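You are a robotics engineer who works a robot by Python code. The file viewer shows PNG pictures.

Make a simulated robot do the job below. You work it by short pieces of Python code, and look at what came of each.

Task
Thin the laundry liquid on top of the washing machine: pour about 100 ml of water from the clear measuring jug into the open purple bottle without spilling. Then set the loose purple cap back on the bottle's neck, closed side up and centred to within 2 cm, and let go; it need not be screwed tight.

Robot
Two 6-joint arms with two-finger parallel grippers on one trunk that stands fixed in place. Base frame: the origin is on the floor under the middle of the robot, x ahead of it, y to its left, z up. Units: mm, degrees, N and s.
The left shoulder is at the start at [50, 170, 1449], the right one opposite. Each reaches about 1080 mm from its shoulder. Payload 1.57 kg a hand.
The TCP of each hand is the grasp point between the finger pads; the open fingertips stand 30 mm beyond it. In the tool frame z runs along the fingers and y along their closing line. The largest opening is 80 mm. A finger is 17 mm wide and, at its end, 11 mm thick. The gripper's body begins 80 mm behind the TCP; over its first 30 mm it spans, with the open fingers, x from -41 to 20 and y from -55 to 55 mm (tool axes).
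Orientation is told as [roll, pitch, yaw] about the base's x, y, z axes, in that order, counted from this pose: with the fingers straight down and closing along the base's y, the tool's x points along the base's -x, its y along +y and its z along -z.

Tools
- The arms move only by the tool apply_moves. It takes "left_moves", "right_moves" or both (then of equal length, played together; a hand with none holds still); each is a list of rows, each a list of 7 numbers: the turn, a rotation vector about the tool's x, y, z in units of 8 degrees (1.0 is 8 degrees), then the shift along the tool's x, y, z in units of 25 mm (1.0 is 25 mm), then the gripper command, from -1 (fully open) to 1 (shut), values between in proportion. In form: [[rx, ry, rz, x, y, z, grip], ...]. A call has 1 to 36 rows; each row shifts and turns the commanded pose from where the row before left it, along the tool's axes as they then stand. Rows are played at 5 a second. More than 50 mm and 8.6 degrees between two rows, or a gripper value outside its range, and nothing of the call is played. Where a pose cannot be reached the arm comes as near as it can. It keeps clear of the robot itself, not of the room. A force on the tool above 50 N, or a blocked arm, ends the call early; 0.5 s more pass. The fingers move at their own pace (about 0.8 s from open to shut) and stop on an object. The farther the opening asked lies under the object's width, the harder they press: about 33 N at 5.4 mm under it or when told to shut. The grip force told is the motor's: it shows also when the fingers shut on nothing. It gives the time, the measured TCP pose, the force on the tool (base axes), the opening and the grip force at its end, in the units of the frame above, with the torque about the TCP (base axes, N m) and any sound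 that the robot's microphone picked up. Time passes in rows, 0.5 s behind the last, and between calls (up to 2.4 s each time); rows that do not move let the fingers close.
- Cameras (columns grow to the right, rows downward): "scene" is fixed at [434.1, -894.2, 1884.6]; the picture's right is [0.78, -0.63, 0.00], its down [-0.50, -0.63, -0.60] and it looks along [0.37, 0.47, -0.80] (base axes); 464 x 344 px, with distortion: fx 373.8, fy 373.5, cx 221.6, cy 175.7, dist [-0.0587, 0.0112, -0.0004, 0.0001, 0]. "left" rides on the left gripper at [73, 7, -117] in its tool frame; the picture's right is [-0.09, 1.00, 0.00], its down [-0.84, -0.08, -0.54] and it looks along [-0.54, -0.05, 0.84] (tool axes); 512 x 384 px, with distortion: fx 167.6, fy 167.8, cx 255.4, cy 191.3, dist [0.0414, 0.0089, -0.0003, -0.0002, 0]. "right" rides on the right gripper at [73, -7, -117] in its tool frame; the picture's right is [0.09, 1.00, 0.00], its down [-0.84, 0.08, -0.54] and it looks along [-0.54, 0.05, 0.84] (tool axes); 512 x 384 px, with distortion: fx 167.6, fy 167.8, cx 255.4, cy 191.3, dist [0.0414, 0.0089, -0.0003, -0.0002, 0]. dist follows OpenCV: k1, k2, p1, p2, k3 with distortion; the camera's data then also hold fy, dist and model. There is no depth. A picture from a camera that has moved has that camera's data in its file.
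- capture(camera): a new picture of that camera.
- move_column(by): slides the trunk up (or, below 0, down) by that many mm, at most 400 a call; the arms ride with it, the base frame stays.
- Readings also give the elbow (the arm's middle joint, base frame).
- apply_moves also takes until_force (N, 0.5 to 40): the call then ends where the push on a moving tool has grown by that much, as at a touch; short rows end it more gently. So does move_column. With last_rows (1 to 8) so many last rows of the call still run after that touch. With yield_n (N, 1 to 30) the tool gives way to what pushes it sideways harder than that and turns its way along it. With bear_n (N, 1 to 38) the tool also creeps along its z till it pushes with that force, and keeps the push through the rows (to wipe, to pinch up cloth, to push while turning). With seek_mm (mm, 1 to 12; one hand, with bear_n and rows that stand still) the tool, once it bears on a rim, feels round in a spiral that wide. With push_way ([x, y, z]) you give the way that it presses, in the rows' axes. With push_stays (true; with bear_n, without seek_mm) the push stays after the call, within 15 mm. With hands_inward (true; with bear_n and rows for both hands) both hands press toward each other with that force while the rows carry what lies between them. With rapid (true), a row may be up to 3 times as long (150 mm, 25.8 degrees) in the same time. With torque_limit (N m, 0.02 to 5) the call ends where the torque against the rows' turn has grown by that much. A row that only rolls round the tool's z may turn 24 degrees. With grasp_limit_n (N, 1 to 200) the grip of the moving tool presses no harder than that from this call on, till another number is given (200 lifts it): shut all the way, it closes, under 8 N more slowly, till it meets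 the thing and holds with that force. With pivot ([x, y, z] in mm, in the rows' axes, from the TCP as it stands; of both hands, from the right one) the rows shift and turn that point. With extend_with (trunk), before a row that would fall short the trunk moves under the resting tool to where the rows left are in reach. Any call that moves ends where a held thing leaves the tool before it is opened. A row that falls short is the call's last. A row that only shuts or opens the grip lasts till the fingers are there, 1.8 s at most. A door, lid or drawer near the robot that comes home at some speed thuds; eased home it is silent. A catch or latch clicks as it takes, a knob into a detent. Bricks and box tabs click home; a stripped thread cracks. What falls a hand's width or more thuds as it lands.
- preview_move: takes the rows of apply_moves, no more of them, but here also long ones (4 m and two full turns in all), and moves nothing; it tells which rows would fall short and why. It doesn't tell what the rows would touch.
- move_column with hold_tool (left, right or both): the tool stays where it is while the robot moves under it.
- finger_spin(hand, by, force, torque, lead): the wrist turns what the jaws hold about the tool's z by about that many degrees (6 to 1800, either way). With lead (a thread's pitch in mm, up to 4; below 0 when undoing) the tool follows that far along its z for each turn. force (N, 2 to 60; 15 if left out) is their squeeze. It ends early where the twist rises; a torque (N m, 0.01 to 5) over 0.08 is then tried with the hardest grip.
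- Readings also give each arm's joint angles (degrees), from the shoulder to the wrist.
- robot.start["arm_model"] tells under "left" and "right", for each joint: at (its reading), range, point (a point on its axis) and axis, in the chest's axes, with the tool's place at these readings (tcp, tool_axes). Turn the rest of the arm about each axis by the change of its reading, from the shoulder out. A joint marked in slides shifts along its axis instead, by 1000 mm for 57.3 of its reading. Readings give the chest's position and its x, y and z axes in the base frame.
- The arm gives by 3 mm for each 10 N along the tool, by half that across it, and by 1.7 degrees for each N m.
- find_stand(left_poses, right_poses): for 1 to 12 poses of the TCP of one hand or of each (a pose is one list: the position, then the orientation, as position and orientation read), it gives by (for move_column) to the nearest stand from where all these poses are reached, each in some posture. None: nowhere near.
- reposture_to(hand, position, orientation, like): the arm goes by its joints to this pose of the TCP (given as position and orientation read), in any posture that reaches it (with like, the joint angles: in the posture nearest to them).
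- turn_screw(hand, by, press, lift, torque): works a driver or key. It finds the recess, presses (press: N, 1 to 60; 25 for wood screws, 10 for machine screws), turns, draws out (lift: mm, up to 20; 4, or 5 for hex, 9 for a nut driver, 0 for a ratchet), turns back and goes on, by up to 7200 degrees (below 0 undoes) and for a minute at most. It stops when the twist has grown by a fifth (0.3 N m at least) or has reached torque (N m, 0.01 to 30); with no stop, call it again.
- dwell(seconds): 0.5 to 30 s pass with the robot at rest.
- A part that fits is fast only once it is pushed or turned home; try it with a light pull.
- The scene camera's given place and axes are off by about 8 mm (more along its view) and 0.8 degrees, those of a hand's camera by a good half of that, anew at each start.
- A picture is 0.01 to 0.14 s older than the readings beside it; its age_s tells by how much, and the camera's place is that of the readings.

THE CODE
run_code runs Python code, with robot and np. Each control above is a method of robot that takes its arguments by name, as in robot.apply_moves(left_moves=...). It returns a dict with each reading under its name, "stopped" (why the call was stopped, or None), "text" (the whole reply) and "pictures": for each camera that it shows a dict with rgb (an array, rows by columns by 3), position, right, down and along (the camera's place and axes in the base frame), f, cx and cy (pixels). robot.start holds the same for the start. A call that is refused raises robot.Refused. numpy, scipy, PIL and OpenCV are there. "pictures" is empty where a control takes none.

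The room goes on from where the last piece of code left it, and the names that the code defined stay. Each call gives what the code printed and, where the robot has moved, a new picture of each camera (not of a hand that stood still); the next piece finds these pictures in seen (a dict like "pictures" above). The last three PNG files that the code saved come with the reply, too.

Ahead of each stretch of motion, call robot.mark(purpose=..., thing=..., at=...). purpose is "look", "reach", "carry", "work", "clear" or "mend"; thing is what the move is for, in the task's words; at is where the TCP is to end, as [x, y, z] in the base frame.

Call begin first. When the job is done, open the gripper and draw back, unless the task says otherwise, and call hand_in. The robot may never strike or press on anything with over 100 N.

Request:
begin()

```text
The code runs in /workdir/runs/start0.
clock: 0.0
left_position: [793.4, 170.4, 1227.1]
left_orientation: [0.0, 0.1, 0.0]
left_force: [0.0, -0.3, -0.2]
left_torque: [-0.02, 0.03, -0.01]
left_width: 80.0
left_finger_force: 0.0
left_joint angles: [0.0, 0.0, 8.6, 10.9, 0.0, -90.0, 0.0]
left_elbow: [690.8, 171.7, 1447.0]
right_position: [794.2, -169.4, 1228.3]
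right_orientation: [0.0, 0.1, 0.0]
right_force: [-0.6, 0.1, 0.4]
right_torque: [0.0, 0.0, 0.0]
right_width: 80.1
right_finger_force: 0.0
right_joint angles: [0.0, 0.0, 8.5, 11.1, 0.0, -90.0, 0.0]
right_elbow: [692.0, -170.8, 1448.1]
trunk travel left (down, up): [-954.0, 16.0]
chest position: [2.8, -0.2, 1448.7]
chest axes: [[1.0, 0.0, -0.0018], [0.0, 1.0, 0.0], [0.0018, 0.0, 1.0]]
at 0 s; pictures: scene, right, left
```

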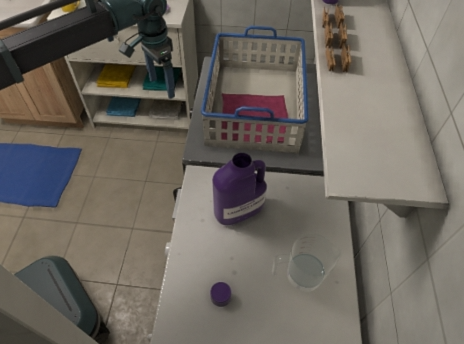

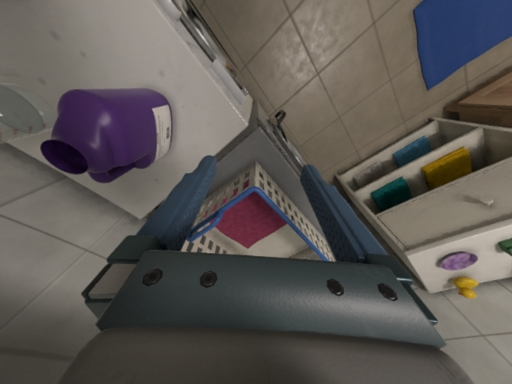

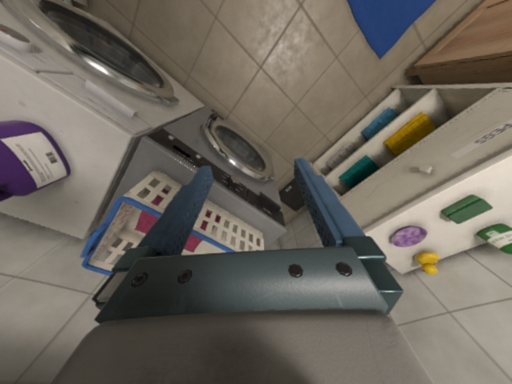

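```python
import cv2, json
from PIL import Image
s=robot.start
print(s.keys())
for k,p in s['pictures'].items():
    print(k,{a:b for a,b in p.items() if a!='rgb'})
print(s['arm_model'])
def up(img,name,box=None,sc=3):
    if box is not None:
        x0,y0,x1,y1=box; img=img[y0:y1,x0:x1]
    im=cv2.resize(np.ascontiguousarray(img),None,fx=sc,fy=sc,interpolation=cv2.INTER_CUBIC)
    Image.fromarray(im).save(name)
up(s['pictures']['scene']['rgb'],'a.png')
up(s['pictures']['scene']['rgb'],'b.png',(180,140,360,320),6)
up(s['pictures']['right']['rgb'],'c.png',(0,0,256,256),4)
```

```text
dict_keys(['stopped', 'text', 'clock', 'left_position', 'left_orientation', 'left_force', 'left_torque', 'left_width', 'left_finger_force', 'left_joint angles', 'left_elbow', 'right_position', 'right_orientation', 'right_force', 'right_torque', 'right_width', 'right_finger_force', 'right_joint angles', 'right_elbow', 'trunk travel left (down, up)', 'chest position', 'chest axes', 'pictures', 'arm_model'])
scene {'position': array([ 434.1, -894.2, 1884.6]), 'right': array([ 0.7802, -0.6256,  0.    ]), 'down': array([-0.502 , -0.6261, -0.5967]), 'along': array([ 0.3733,  0.4655, -0.8025]), 'f': 373.8, 'cx': 221.6, 'cy': 175.7, 'fy': 373.5, 'dist': array([-0.0587,  0.0112, -0.0004,  0.0001,  0.    ]), 'model': 'radial', 'age_s': 0.032}
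right {'position': array([ 721. , -176.5, 1343.2]), 'right': array([-0.0921,  0.9958, -0.001 ]), 'down': array([0.8378, 0.078 , 0.5404]), 'along': array([ 0.5382,  0.049 , -0.8413]), 'f': 167.6, 'cx': 255.4, 'cy': 191.3, 'fy': 167.8, 'dist': array([ 0.0414,  0.0089, -0.0003, -0.0002,  0.    ]), 'model': 'radial', 'age_s': 0.043}
left {'position': array([ 720.6,  176.8, 1342.8]), 'right': array([9.140e-02, 9.959e-01, 2.000e-04]), 'down': array([ 0.8377, -0.077 ,  0.5406]), 'along': array([ 0.5384, -0.0494, -0.8413]), 'f': 167.6, 'cx': 255.4, 'cy': 191.3, 'fy': 167.8, 'dist': array([ 0.0414,  0.0089, -0.0003, -0.0002,  0.    ]), 'model': 'radial', 'age_s': 0.027}
{'left': {'at': [0.0, 0.0, 8.62, 10.95, 0.0, -89.96, 0.0], 'range': [[-107.0, 107.0], [0.0, 0.0], [0.0, 14.0], [0.0, 14.0], [-164.0, 164.0], [-115.0, 115.0], [-172.0, 172.0]], 'point': [[47.6, 170.0, -109.2], [47.4, 170.0, 0.8], [477.8, 170.0, 1.6], [688.9, 170.0, 1.9], [688.9, 170.0, 1.9], [788.9, 170.0, 2.1], [789.1, 170.0, -62.9]], 'axis': [[-0.0018, 0.0, 1.0], [0.0, 0.0, 0.0], [1.0, 0.0, 0.0018], [1.0, 0.0, 0.0018], [-1.0, 0.0, -0.0018], [0.0, -1.0, 0.0], [-0.0025, 0.0, 1.0]], 'slides': [False, False, True, True, False, False, False], 'tcp': [789.4, 170.0, -217.9], 'tool_axes': [[-1.0, 0.0, -0.0025], [0.0, 1.0, 0.0], [0.0025, 0.0, -1.0]]}, 'right': {'at': [0.0, 0.01, 8.49, 11.08, 0.0, -89.96, 0.0], 'range': [[-107.0, 107.0], [0.0, 0.0], [0.0, 14.0], [0.0, 14.0], [-164.0, 164.0], [-115.0, 115.0], [-172.0, 172.0]], 'point': [[47.6, -170.0, -109.2], [47.4, -170.0, 0.8], [475.5, -170.0, 1.6], [688.9, -170.0, 1.9], [688.9, -170.0, 1.9], [788.9, -170.0, 2.1], [789.1, -170.0, -62.9]], 'axis': [[0.0018, 0.0, -1.0], [0.0, 0.0, 0.0], [1.0, 0.0, 0.0018], [1.0, 0.0, 0.0018], [1.0, 0.0, 0.0018], [0.0, -1.0, 0.0001], [0.0025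, -0.0001, -1.0]], 'slides': [False, False, True, True, False, False, False], 'tcp': [789.4, -170.0, -217.9], 'tool_axes': [[-1.0, 0.0, -0.0025], [0.0, 1.0, -0.0001], [0.0025, -0.0001, -1.0]]}}
at 0 s; pictures: a.png, b.png, c.png
```

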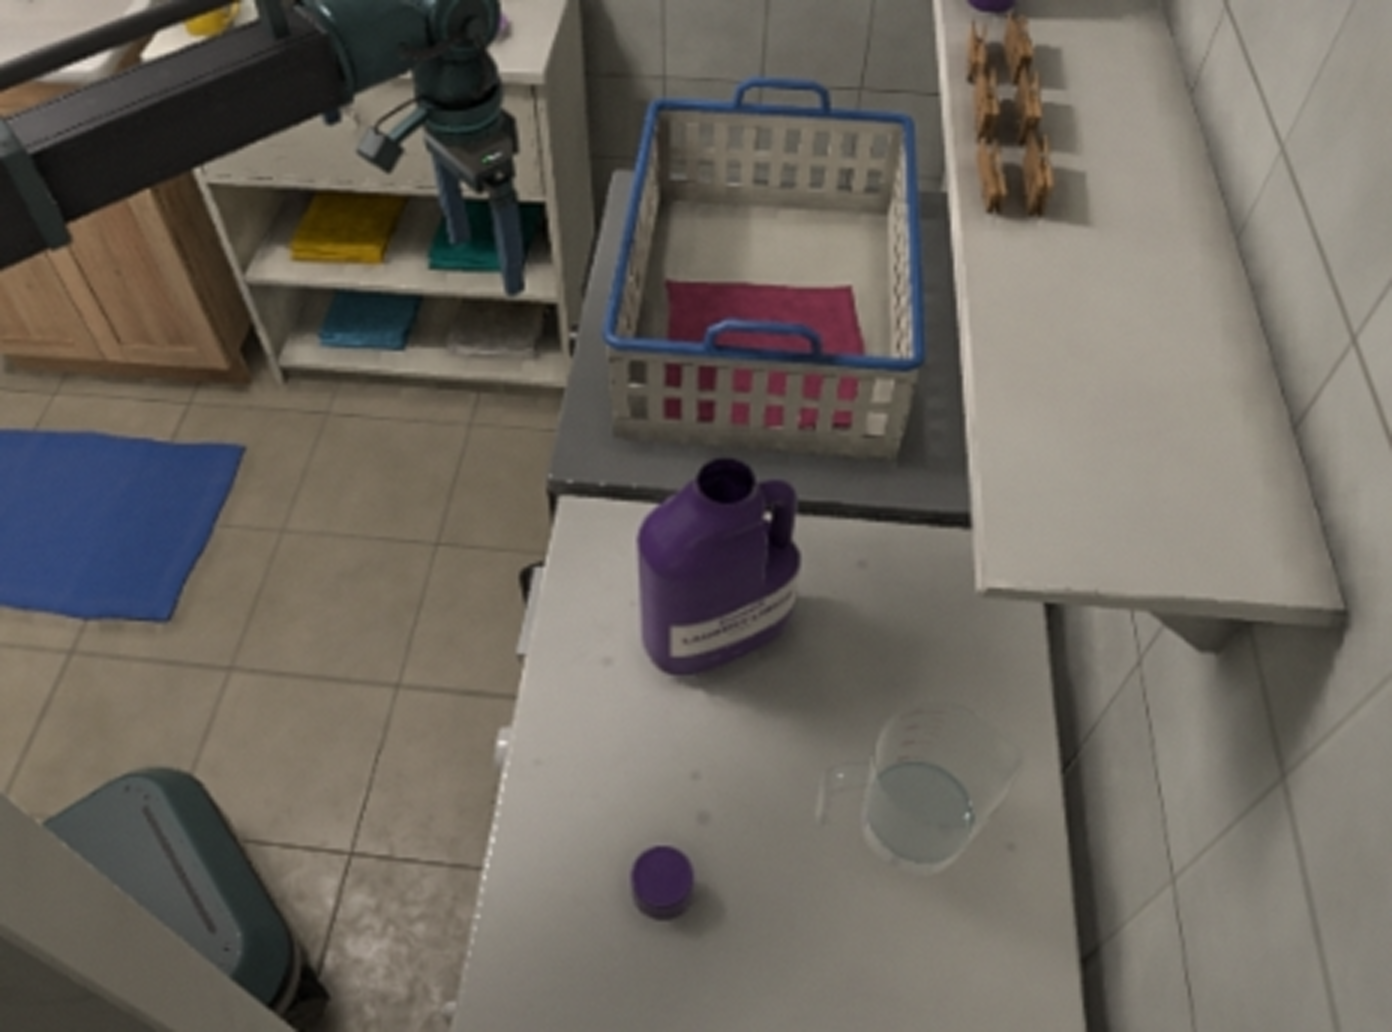

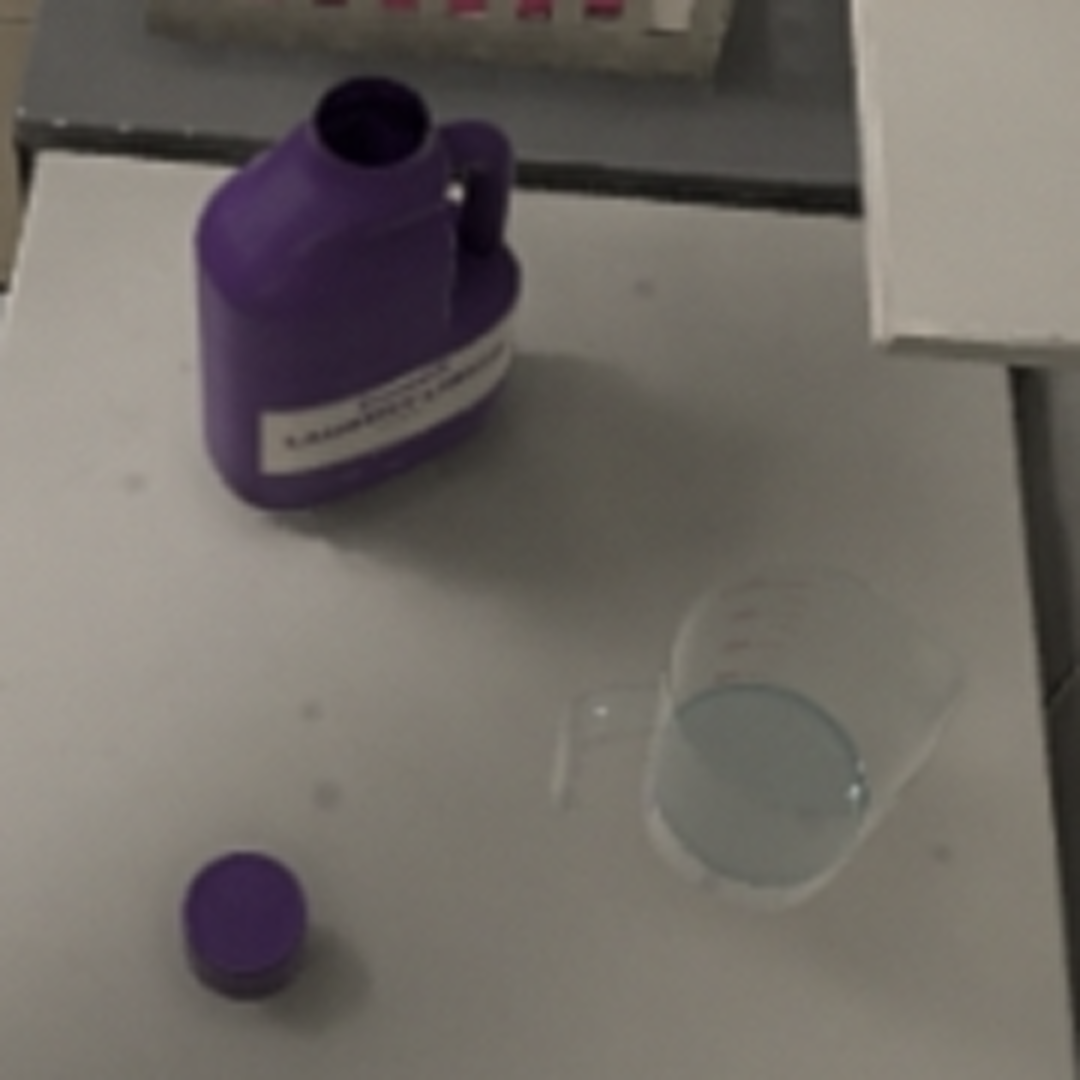

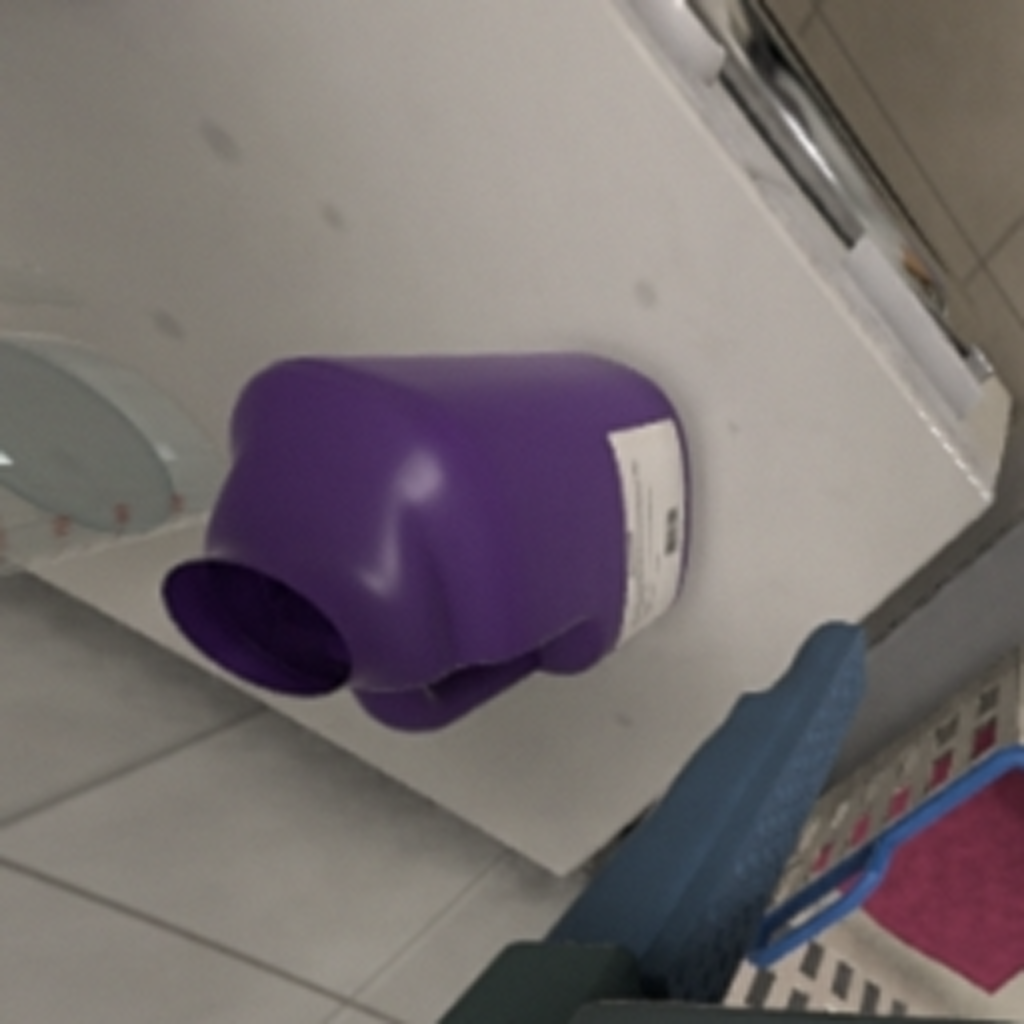

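```python
from scipy.spatial.transform import Rotation as Rot
def avgcap(cam,n=8):
    ps=[robot.capture(camera=cam)['pictures'][cam] for i in range(n)]
    p=dict(ps[-1]); p['f32']=np.mean([q['rgb'].astype(np.float32) for q in ps],0); p['rgb']=np.clip(p['f32']+0.5,0,255).astype(np.uint8)
    return p
def Kof(p): return np.array([[p['f'],0,p['cx']],[0,p['fy'],p['cy']],[0,0,1.]])
def Rof(p):
    R=np.array([p['right'],p['down'],p['along']]).T
    u,_,vt=np.linalg.svd(R); return u@vt
def ray(p,u,v):
    x=cv2.undistortPointsIter(np.array([[[u,v]]],float),Kof(p),np.array(p['dist']),None,None,(3,100,1e-10))[0,0]
    d=Rof(p)@np.array([x[0],x[1],1]); return np.array(p['position'],float),d/np.linalg.norm(d)
def onz(p,u,v,z):
    o,d=ray(p,u,v); return o+d*(z-o[2])/d[2]
def proj(p,X):
    X=np.atleast_2d(np.array(X,float)); Xc=(X-np.array(p['position']))@Rof(p)
    return cv2.projectPoints(Xc,np.zeros(3),np.zeros(3),Kof(p),np.array(p['dist']))[0][:,0]
def tri(*obs):
    A=np.zeros((3,3));b=np.zeros(3);rs=[ray(*o) for o in obs]
    for o,d in rs:
        M=np.eye(3)-np.outer(d,d);A+=M;b+=M@o
    X=np.linalg.solve(A,b)
    return X,[round(float(np.linalg.norm(np.cross(X-o,d))),1) for o,d in rs]
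S0=avgcap('scene',12);R0=avgcap('right',8);L0=avgcap('left',8)
def zoom(p,name,box,sc=8,contrast=True,pts=None,grid=10):
    x0,y0,x1,y1=box
    img=p.get('f32',p['rgb']).astype(np.float32)[y0:y1,x0:x1]
    im=cv2.resize(img,None,fx=sc,fy=sc,interpolation=cv2.INTER_CUBIC)
    if contrast:
        lo,hi=np.percentile(im,[0.5,99.7]); im=(im-lo)/(hi-lo)*255
    im=np.ascontiguousarray(np.clip(im,0,255).astype(np.uint8))
    if grid:
        for x in range((x0//grid+1)*grid,x1,grid):
            X=int((x-x0+.5)*sc); cv2.line(im,(X,0),(X,8),(255,255,0),1); cv2.putText(im,str(x),(X-12,20),0,0.4,(255,255,0),1)
        for y in range((y0//grid+1)*grid,y1,grid):
            Y=int((y-y0+.5)*sc); cv2.line(im,(0,Y),(8,Y),(255,255,0),1); cv2.putText(im,str(y),(10,Y+4),0,0.4,(255,255,0),1)
    if pts is not None:
        for u,v in pts:
            if abs(u)<1e4 and abs(v)<1e4: cv2.circle(im,(int((u-x0+.5)*sc),int((v-y0+.5)*sc)),1,(255,0,0),-1)
    Image.fromarray(im).save(name)
zoom(S0,'a.png',(262,222,352,302),12)
zoom(S0,'b.png',(200,145,280,235),12)
zoom(R0,'c.png',(0,60,120,190),8)
print(robot.capture(camera='scene')['text'])
```

```text
taken
at 0 s; pictures: a.png, b.png, c.png
```

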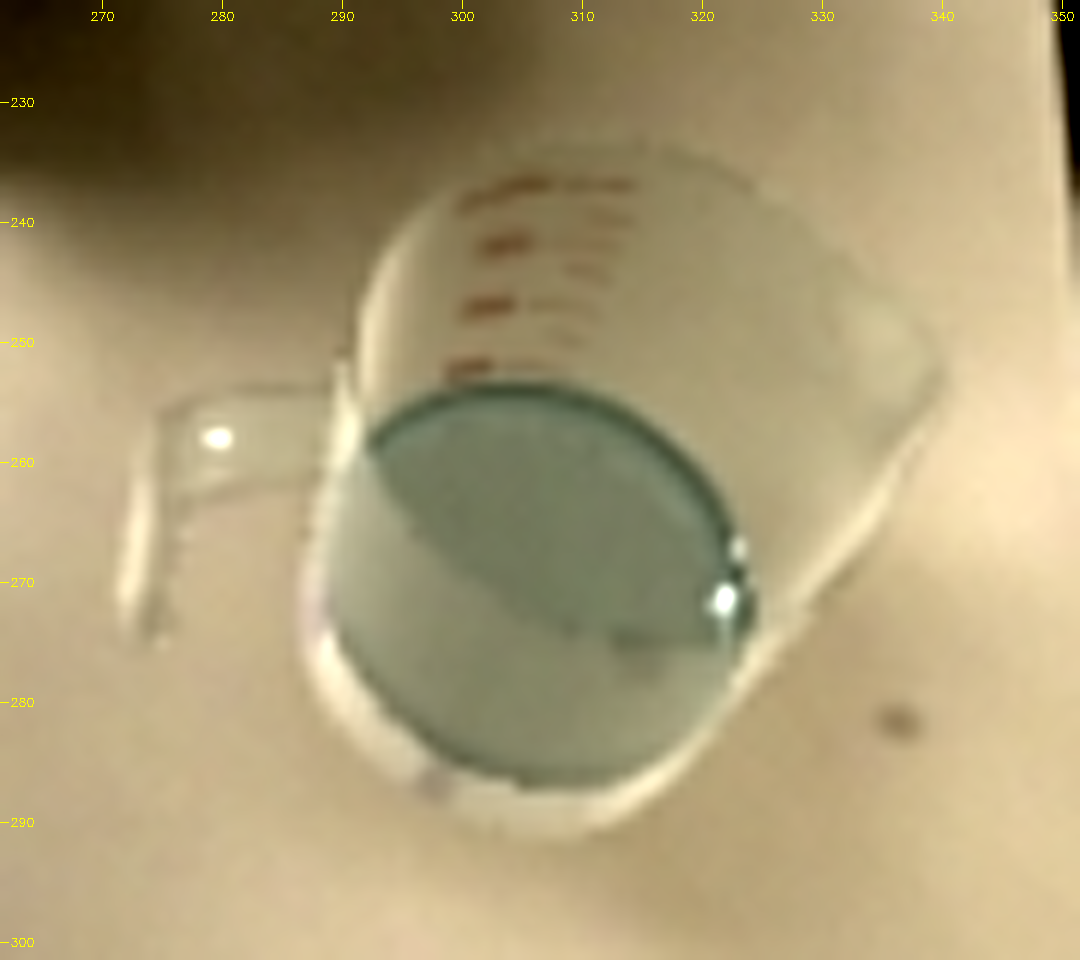

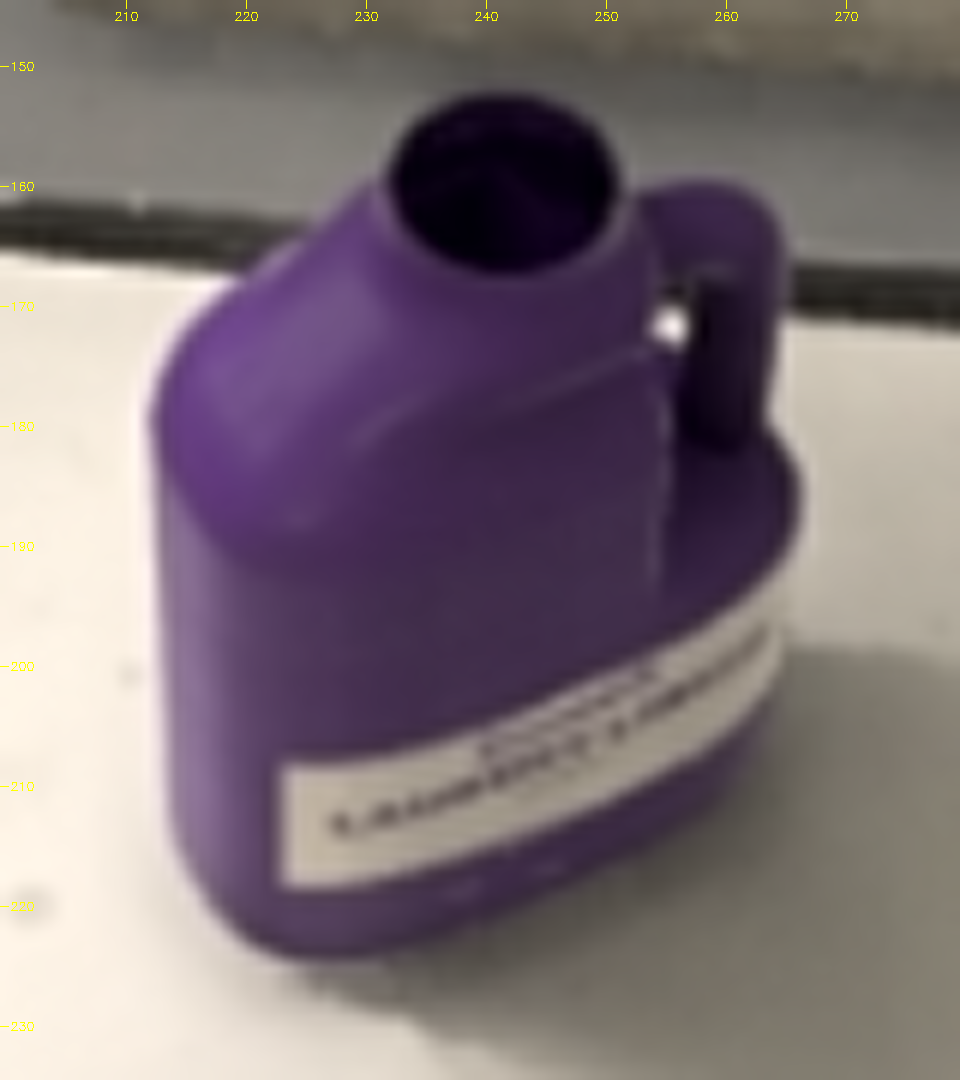

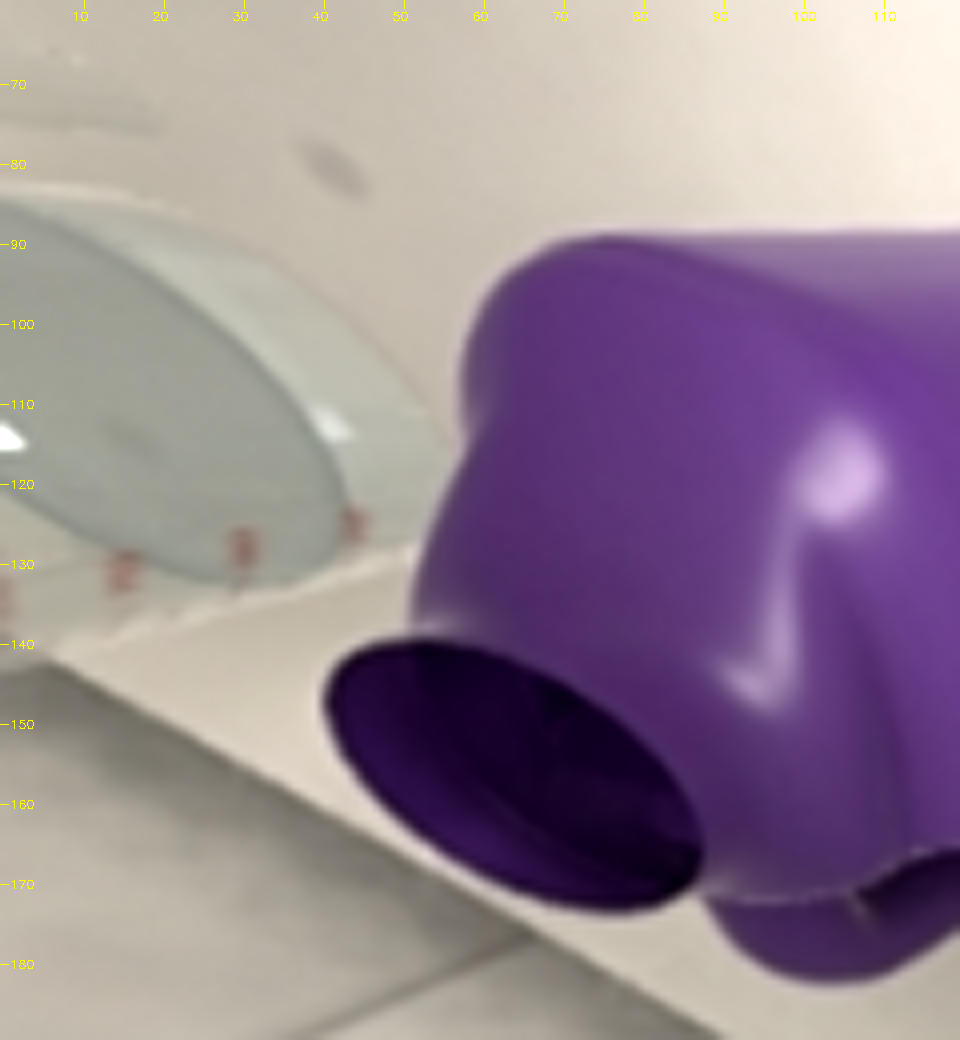

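```python
pairs={'s1':((234.0,272.0),(54.5,34.5)),'s2':((231.3,258.0),(82.75,53.5)),'s3':((202,219.8),(161,72.75)),'s4':((210.2,200.7),(182.75,106.5)),'s5':((286.8,187.5),(155.5,179.5)),'corner':((185.5,164.5),(247.5,124.5)),'neck':((241.4,159.7),(65,156.5)),'s6':((297.5,286.5),(41.3,80.6)),'s7':((336.3,281.7),(15.5,115.5))}
for k,(a,b) in pairs.items(): 
    X,e=tri((S0,*a),(R0,*b)); print(k,X.round(1),e)
up(R0['rgb'],'a.png',None,3); up(L0['rgb'],'b.png',None,3)
```

```text
s1 [ 708.6 -588.9  860.9] [13.6, 13.6]
s2 [ 730.  -551.2  861.6] [13.5, 13.5]
s3 [ 740.  -396.2  866. ] [12.7, 12.7]
s4 [ 802.9 -357.9  866.9] [12.5, 12.5]
s5 [1032.1 -478.2  860.8] [15.0, 15.0]
corner [ 825.5 -192.   875.2] [10.9, 10.9]
neck [ 853.6 -439.3 1109.1] [13.8, 13.8]
s6 [ 818.4 -724.   809.9] [33.5, 33.5]
s7 [ 901.9 -793.2  845.3] [31.9, 31.9]
at 0 s; pictures: a.png, b.png
```

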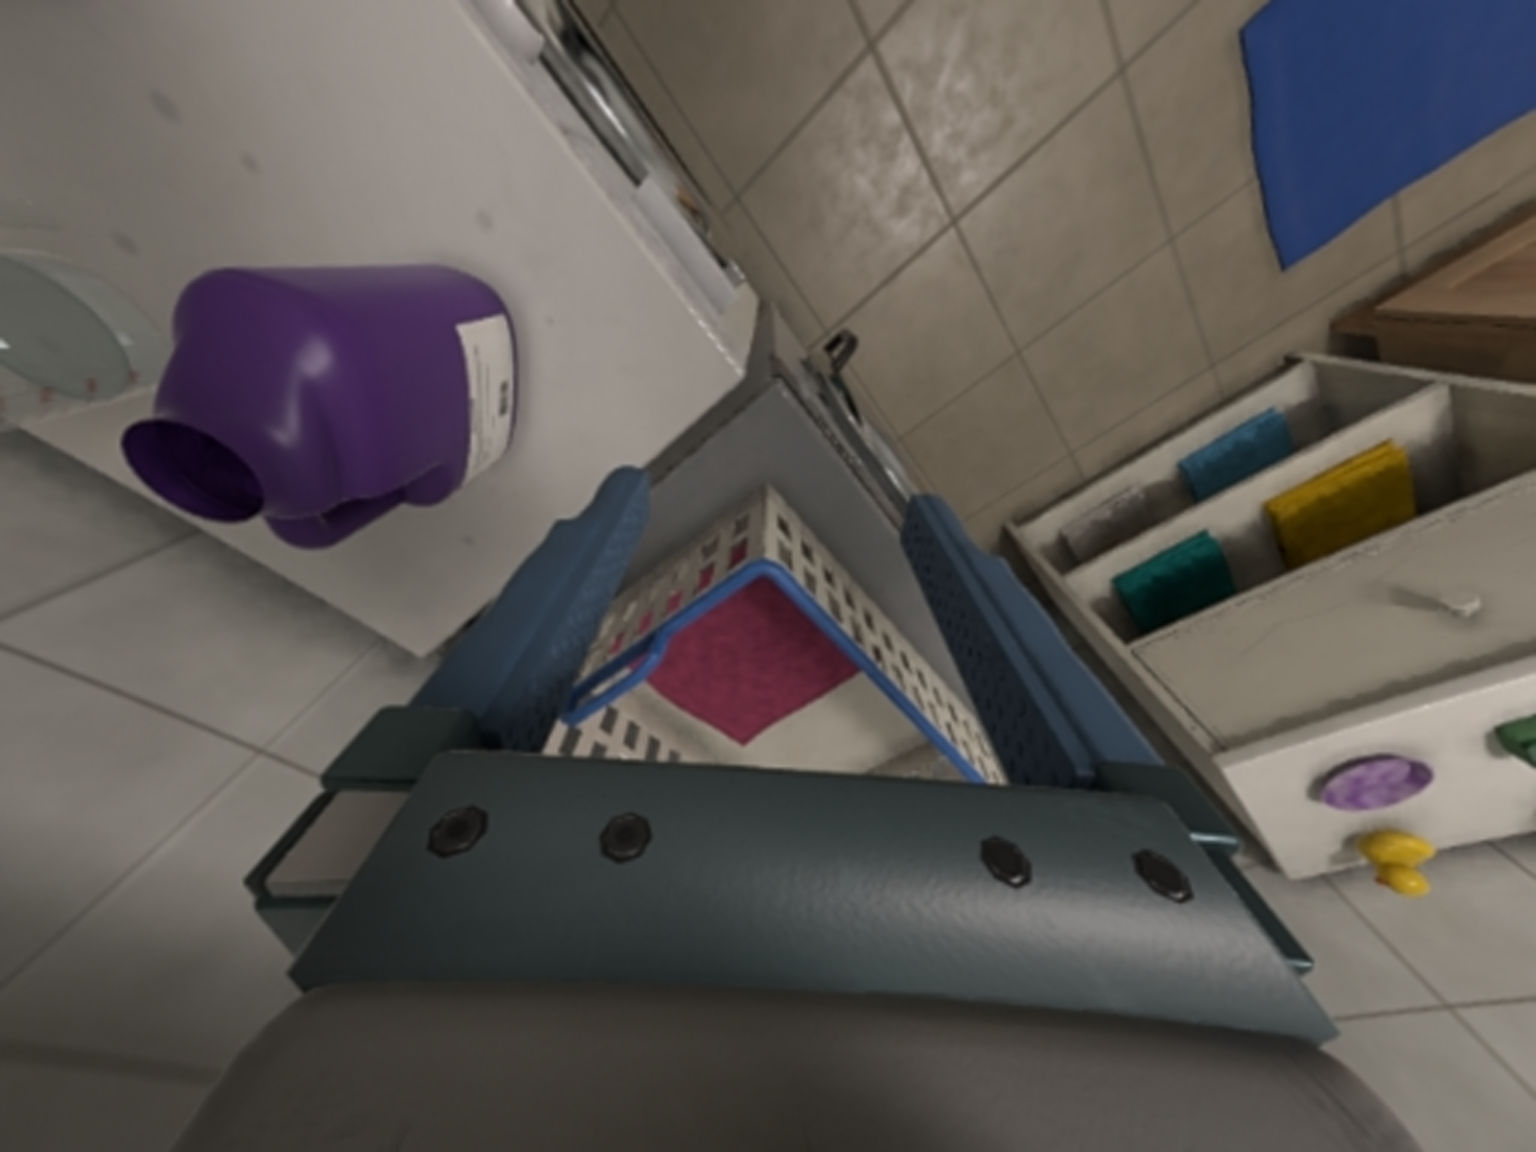

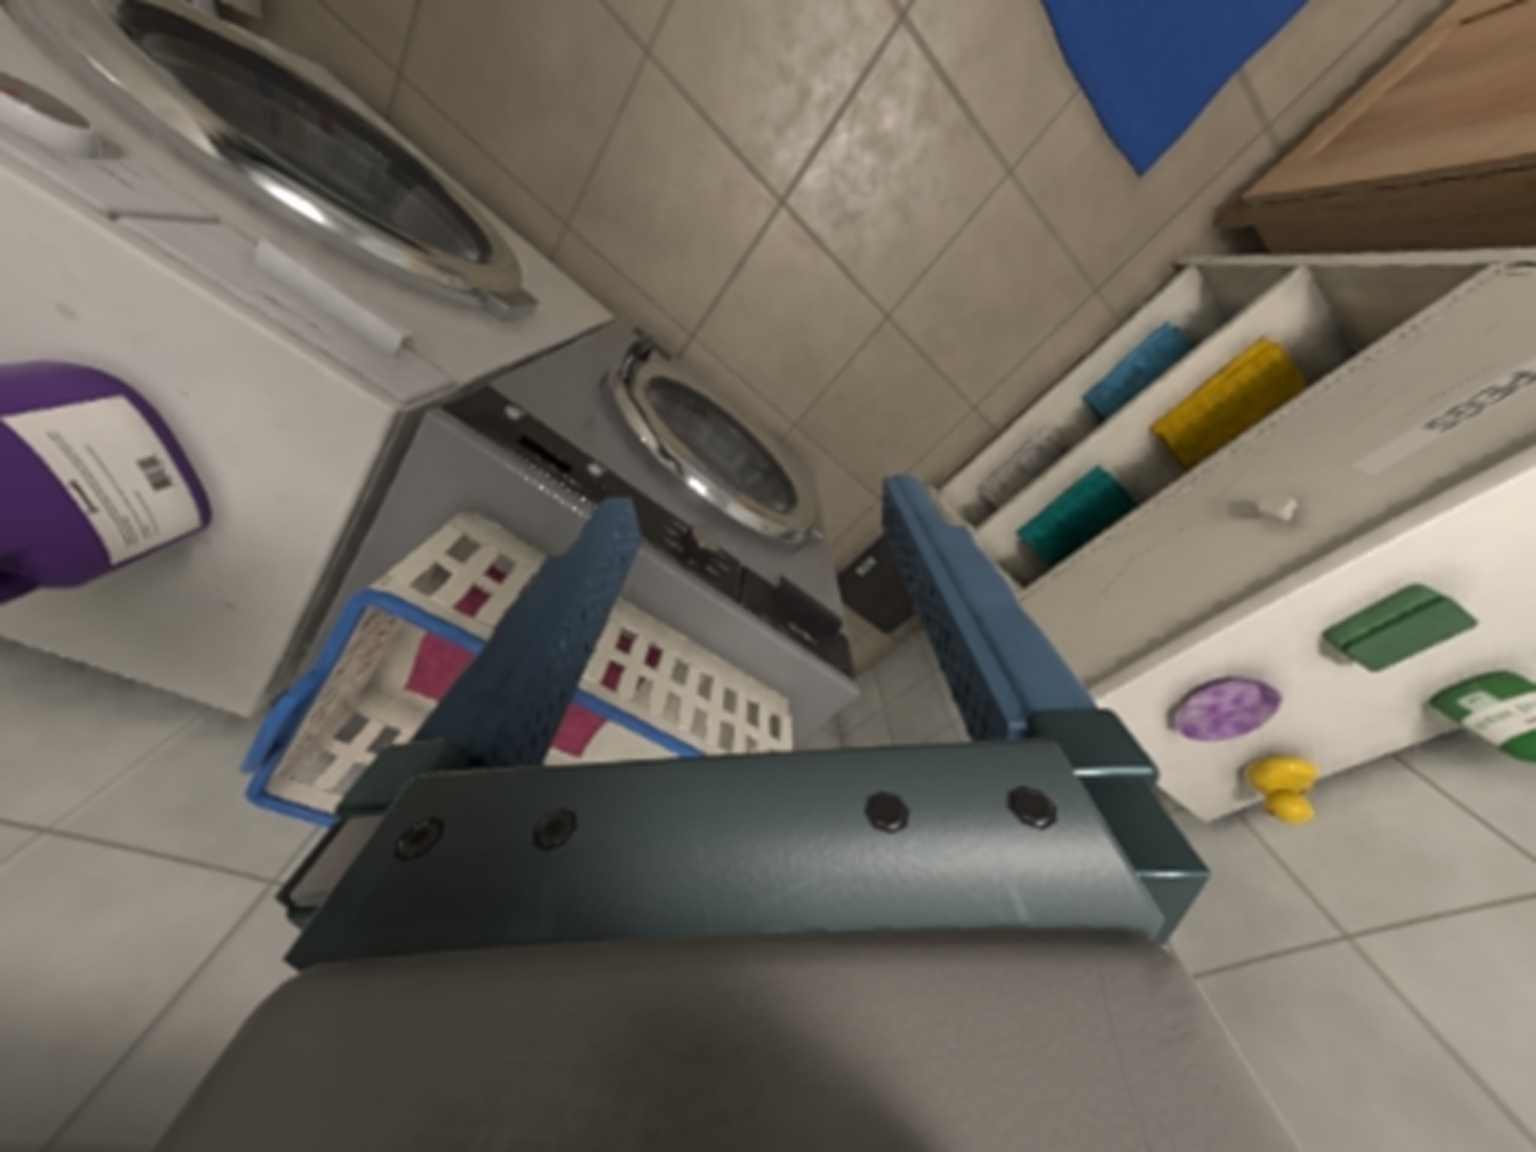

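```python
zoom(S0,'a.png',(0,100,200,344),5,grid=20)
zoom(S0,'b.png',(60,0,330,170),5,grid=20)
def toolR(o): 
    return Rot.from_euler('xyz',o,degrees=True).as_matrix()@np.diag([-1,1,-1.])
print(toolR(s['right_orientation']))
for rows in ([[0,0,0,0,0,1,-1]],[[0,0,0,0,0,2,-1]]*2,[[0,0,0,0,0,2,-1]]*6):
    print(robot.preview_move(right_moves=rows)['text'])
print(robot.preview_move(right_moves=rows,left_moves=rows)['text'])
```

```text
[[-0.99999848  0.         -0.00174533]
 [ 0.          1.          0.        ]
 [ 0.00174533  0.         -0.99999848]]
right hand would fall short: row 1 (row 1: the arm can't take that pose from this posture; short by 25.0 mm and 0.0 degrees; no clear posture reaches the last pose from here; with extend_with the robot looks for a place from which the rows are in reach)
right hand would fall short: row 1, 2 (row 1: the arm can't take that pose from this posture; short by 49.0 mm and 0.0 degrees; the last pose is in reach with the trunk moved by -100.0 mm; with extend_with the robot looks for a place from which the rows are in reach)
right hand would fall short: row 1, 2, 3, 4, 5, 6 (row 1: the arm can't take that pose from this posture; short by 49.0 mm and 0.0 degrees; the last pose is in reach with the trunk moved by -300.0 mm; with extend_with the robot looks for a place from which the rows are in reach)
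left hand would fall short: row 1, 2, 3, 4, 5, 6 (row 1: the arm can't take that pose from this posture; short by 49.0 mm and 0.0 degrees; the last pose is in reach with the trunk moved by -300.0 mm; with extend_with the robot looks for a place from which the rows are in reach)
right hand would fall short: row 1, 2, 3, 4, 5, 6 (row 1: the arm can't take that pose from this posture; short by 49.0 mm and 0.0 degrees; the last pose is in reach with the trunk moved by -300.0 mm; with extend_with the robot looks for a place from which the rows are in reach)
at 0 s; pictures: scene, a.png, b.png
```

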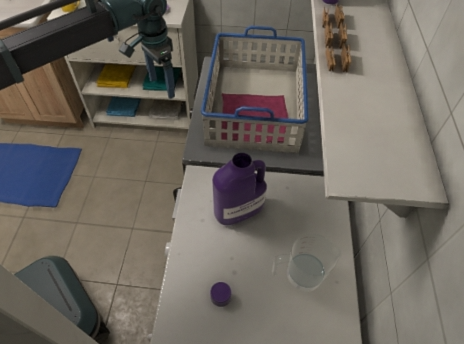

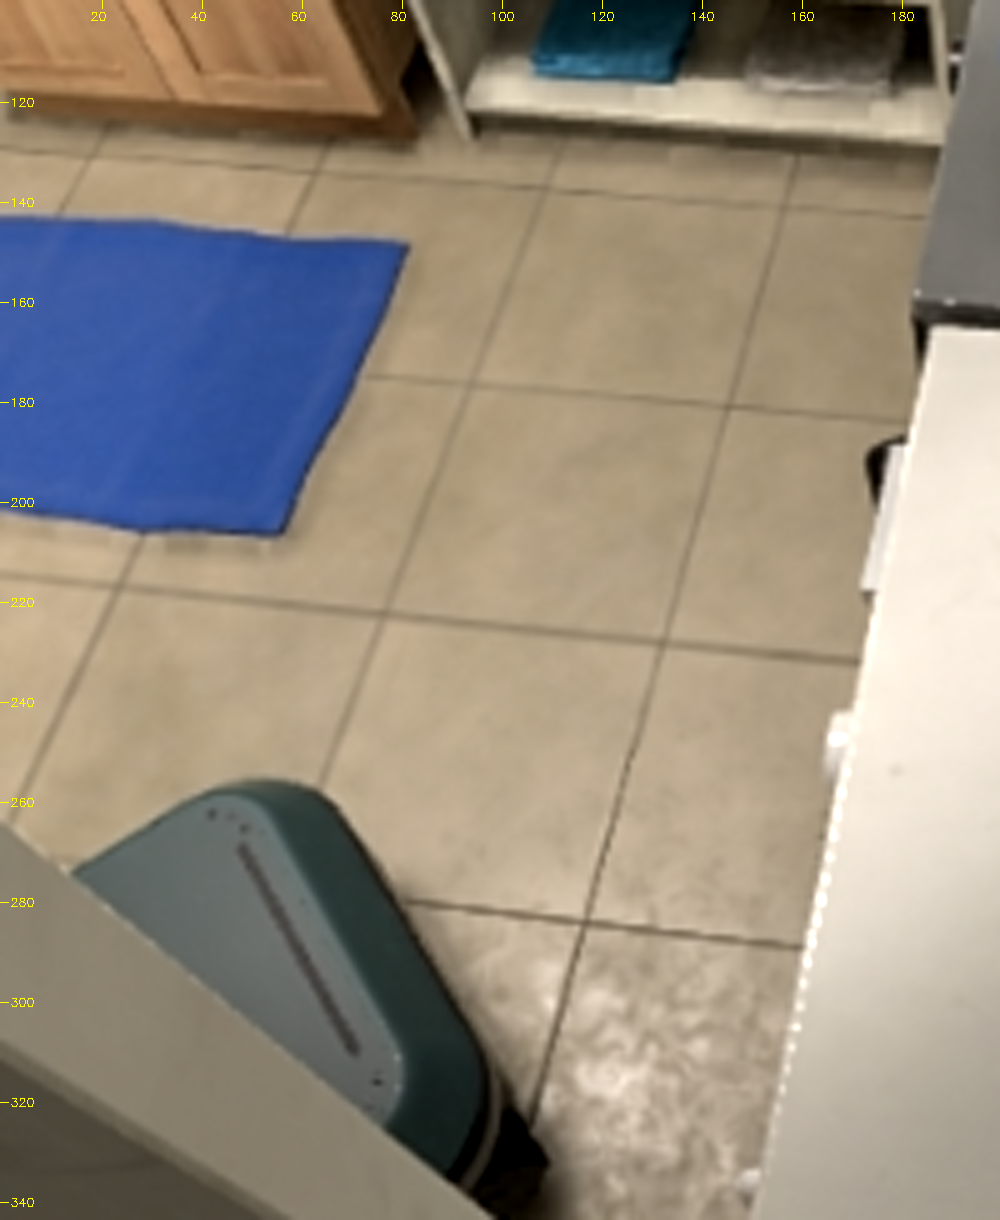

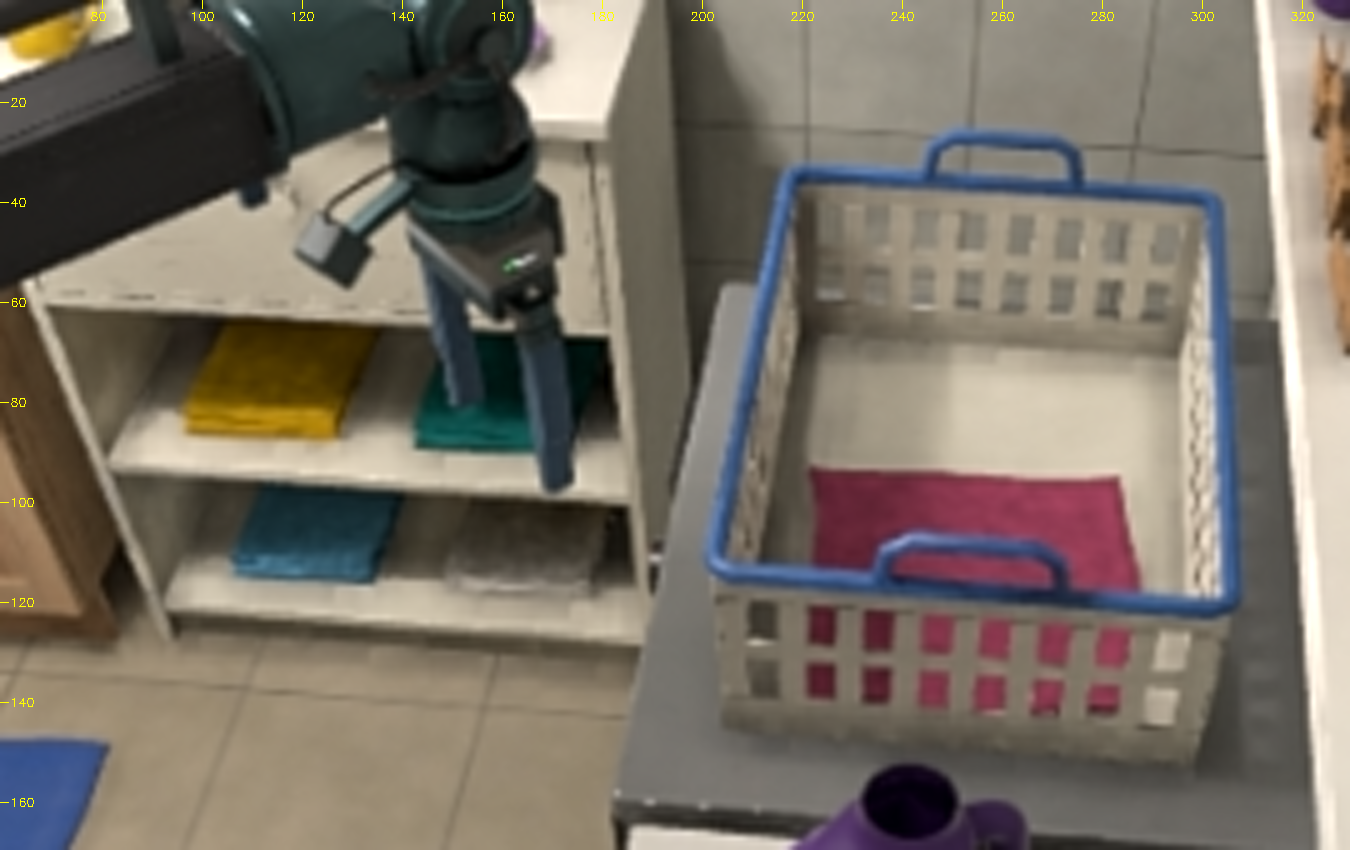

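```python
f3=lambda x,y:(x/3-1/3,y/3-1/3)
sc_t={'A':(116.9,283.7),'B':(132.3,228.1),'C':(145.3,181.1),'D':(156.3,140.5),'E':(76.7,222.5),'F':(94.1,176.3),'G':(108.9,137.1),'M':(81.3,148.1),'M2':(56,206.3)}
for k,v in sc_t.items(): print(k,onz(S0,*v,0).round())
for v in [(955,218),(1018,352),(1122,68),(1170,240),(872,47),(735,198),(1283,270),(1241,32)]: print('R',v,onz(R0,*f3(*v),0).round())
for v in [(783,203),(888,317),(904,12),(1011,172),(651,48),(1141,177)]: print('L',v,onz(L0,*f3(*v),0).round())
Rt=toolR(s['right_orientation']);P=np.array(s['right_position'])
print(proj(S0,[P+Rt@[0,45,30],P+Rt@[0,-45,30]]))
print(proj(R0,[P+Rt@[8,40,30],P+Rt@[8,-40,30],P+Rt@[-8,40,30],P+Rt@[-8,-40,30]]))
zoom(R0,'a.png',(230,0,450,140),6,grid=20)
zoom(L0,'b.png',(180,0,400,140),6,grid=20)
zoom(S0,'c.png',(100,25,190,105),12,grid=10)
```

```text
A [446.  -7.   0.]
B [679. 227.   0.]
C [914. 464.   0.]
D [1152.  708.   -0.]
E [443. 460.   0.]
F [679. 699.   0.]
G [915. 939.   0.]
M [721. 968.   0.]
M2 [394. 641.   0.]
R (955, 218) [641. 218.   0.]
R (1018, 352) [882. 450.  -0.]
R (1122, 68) [412. 453.   0.]
R (1170, 240) [650. 685.   0.]
R (872, 47) [415. -12.   0.]
R (735, 198) [ 647. -253.    0.]
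R (1283, 270) [690. 950.   0.]
R (1241, 32) [365. 633.   0.]
L (783, 203) [652. 217.   0.]
L (888, 317) [886. 449.   0.]
L (904, 12) [416. 450.   0.]
L (1011, 172) [653. 684.   0.]
L (651, 48) [415.  -9.   0.]
L (1141, 177) [694. 943.   0.]
[[150.10042235  85.54503434]
 [167.89708244 102.52895588]]
[[298.73003377 170.10218559]
 [213.56545518 162.78696136]
 [294.98251939 184.62714008]
 [214.3020049  178.05888622]]
at 0 s; pictures: a.png, b.png, c.png
```

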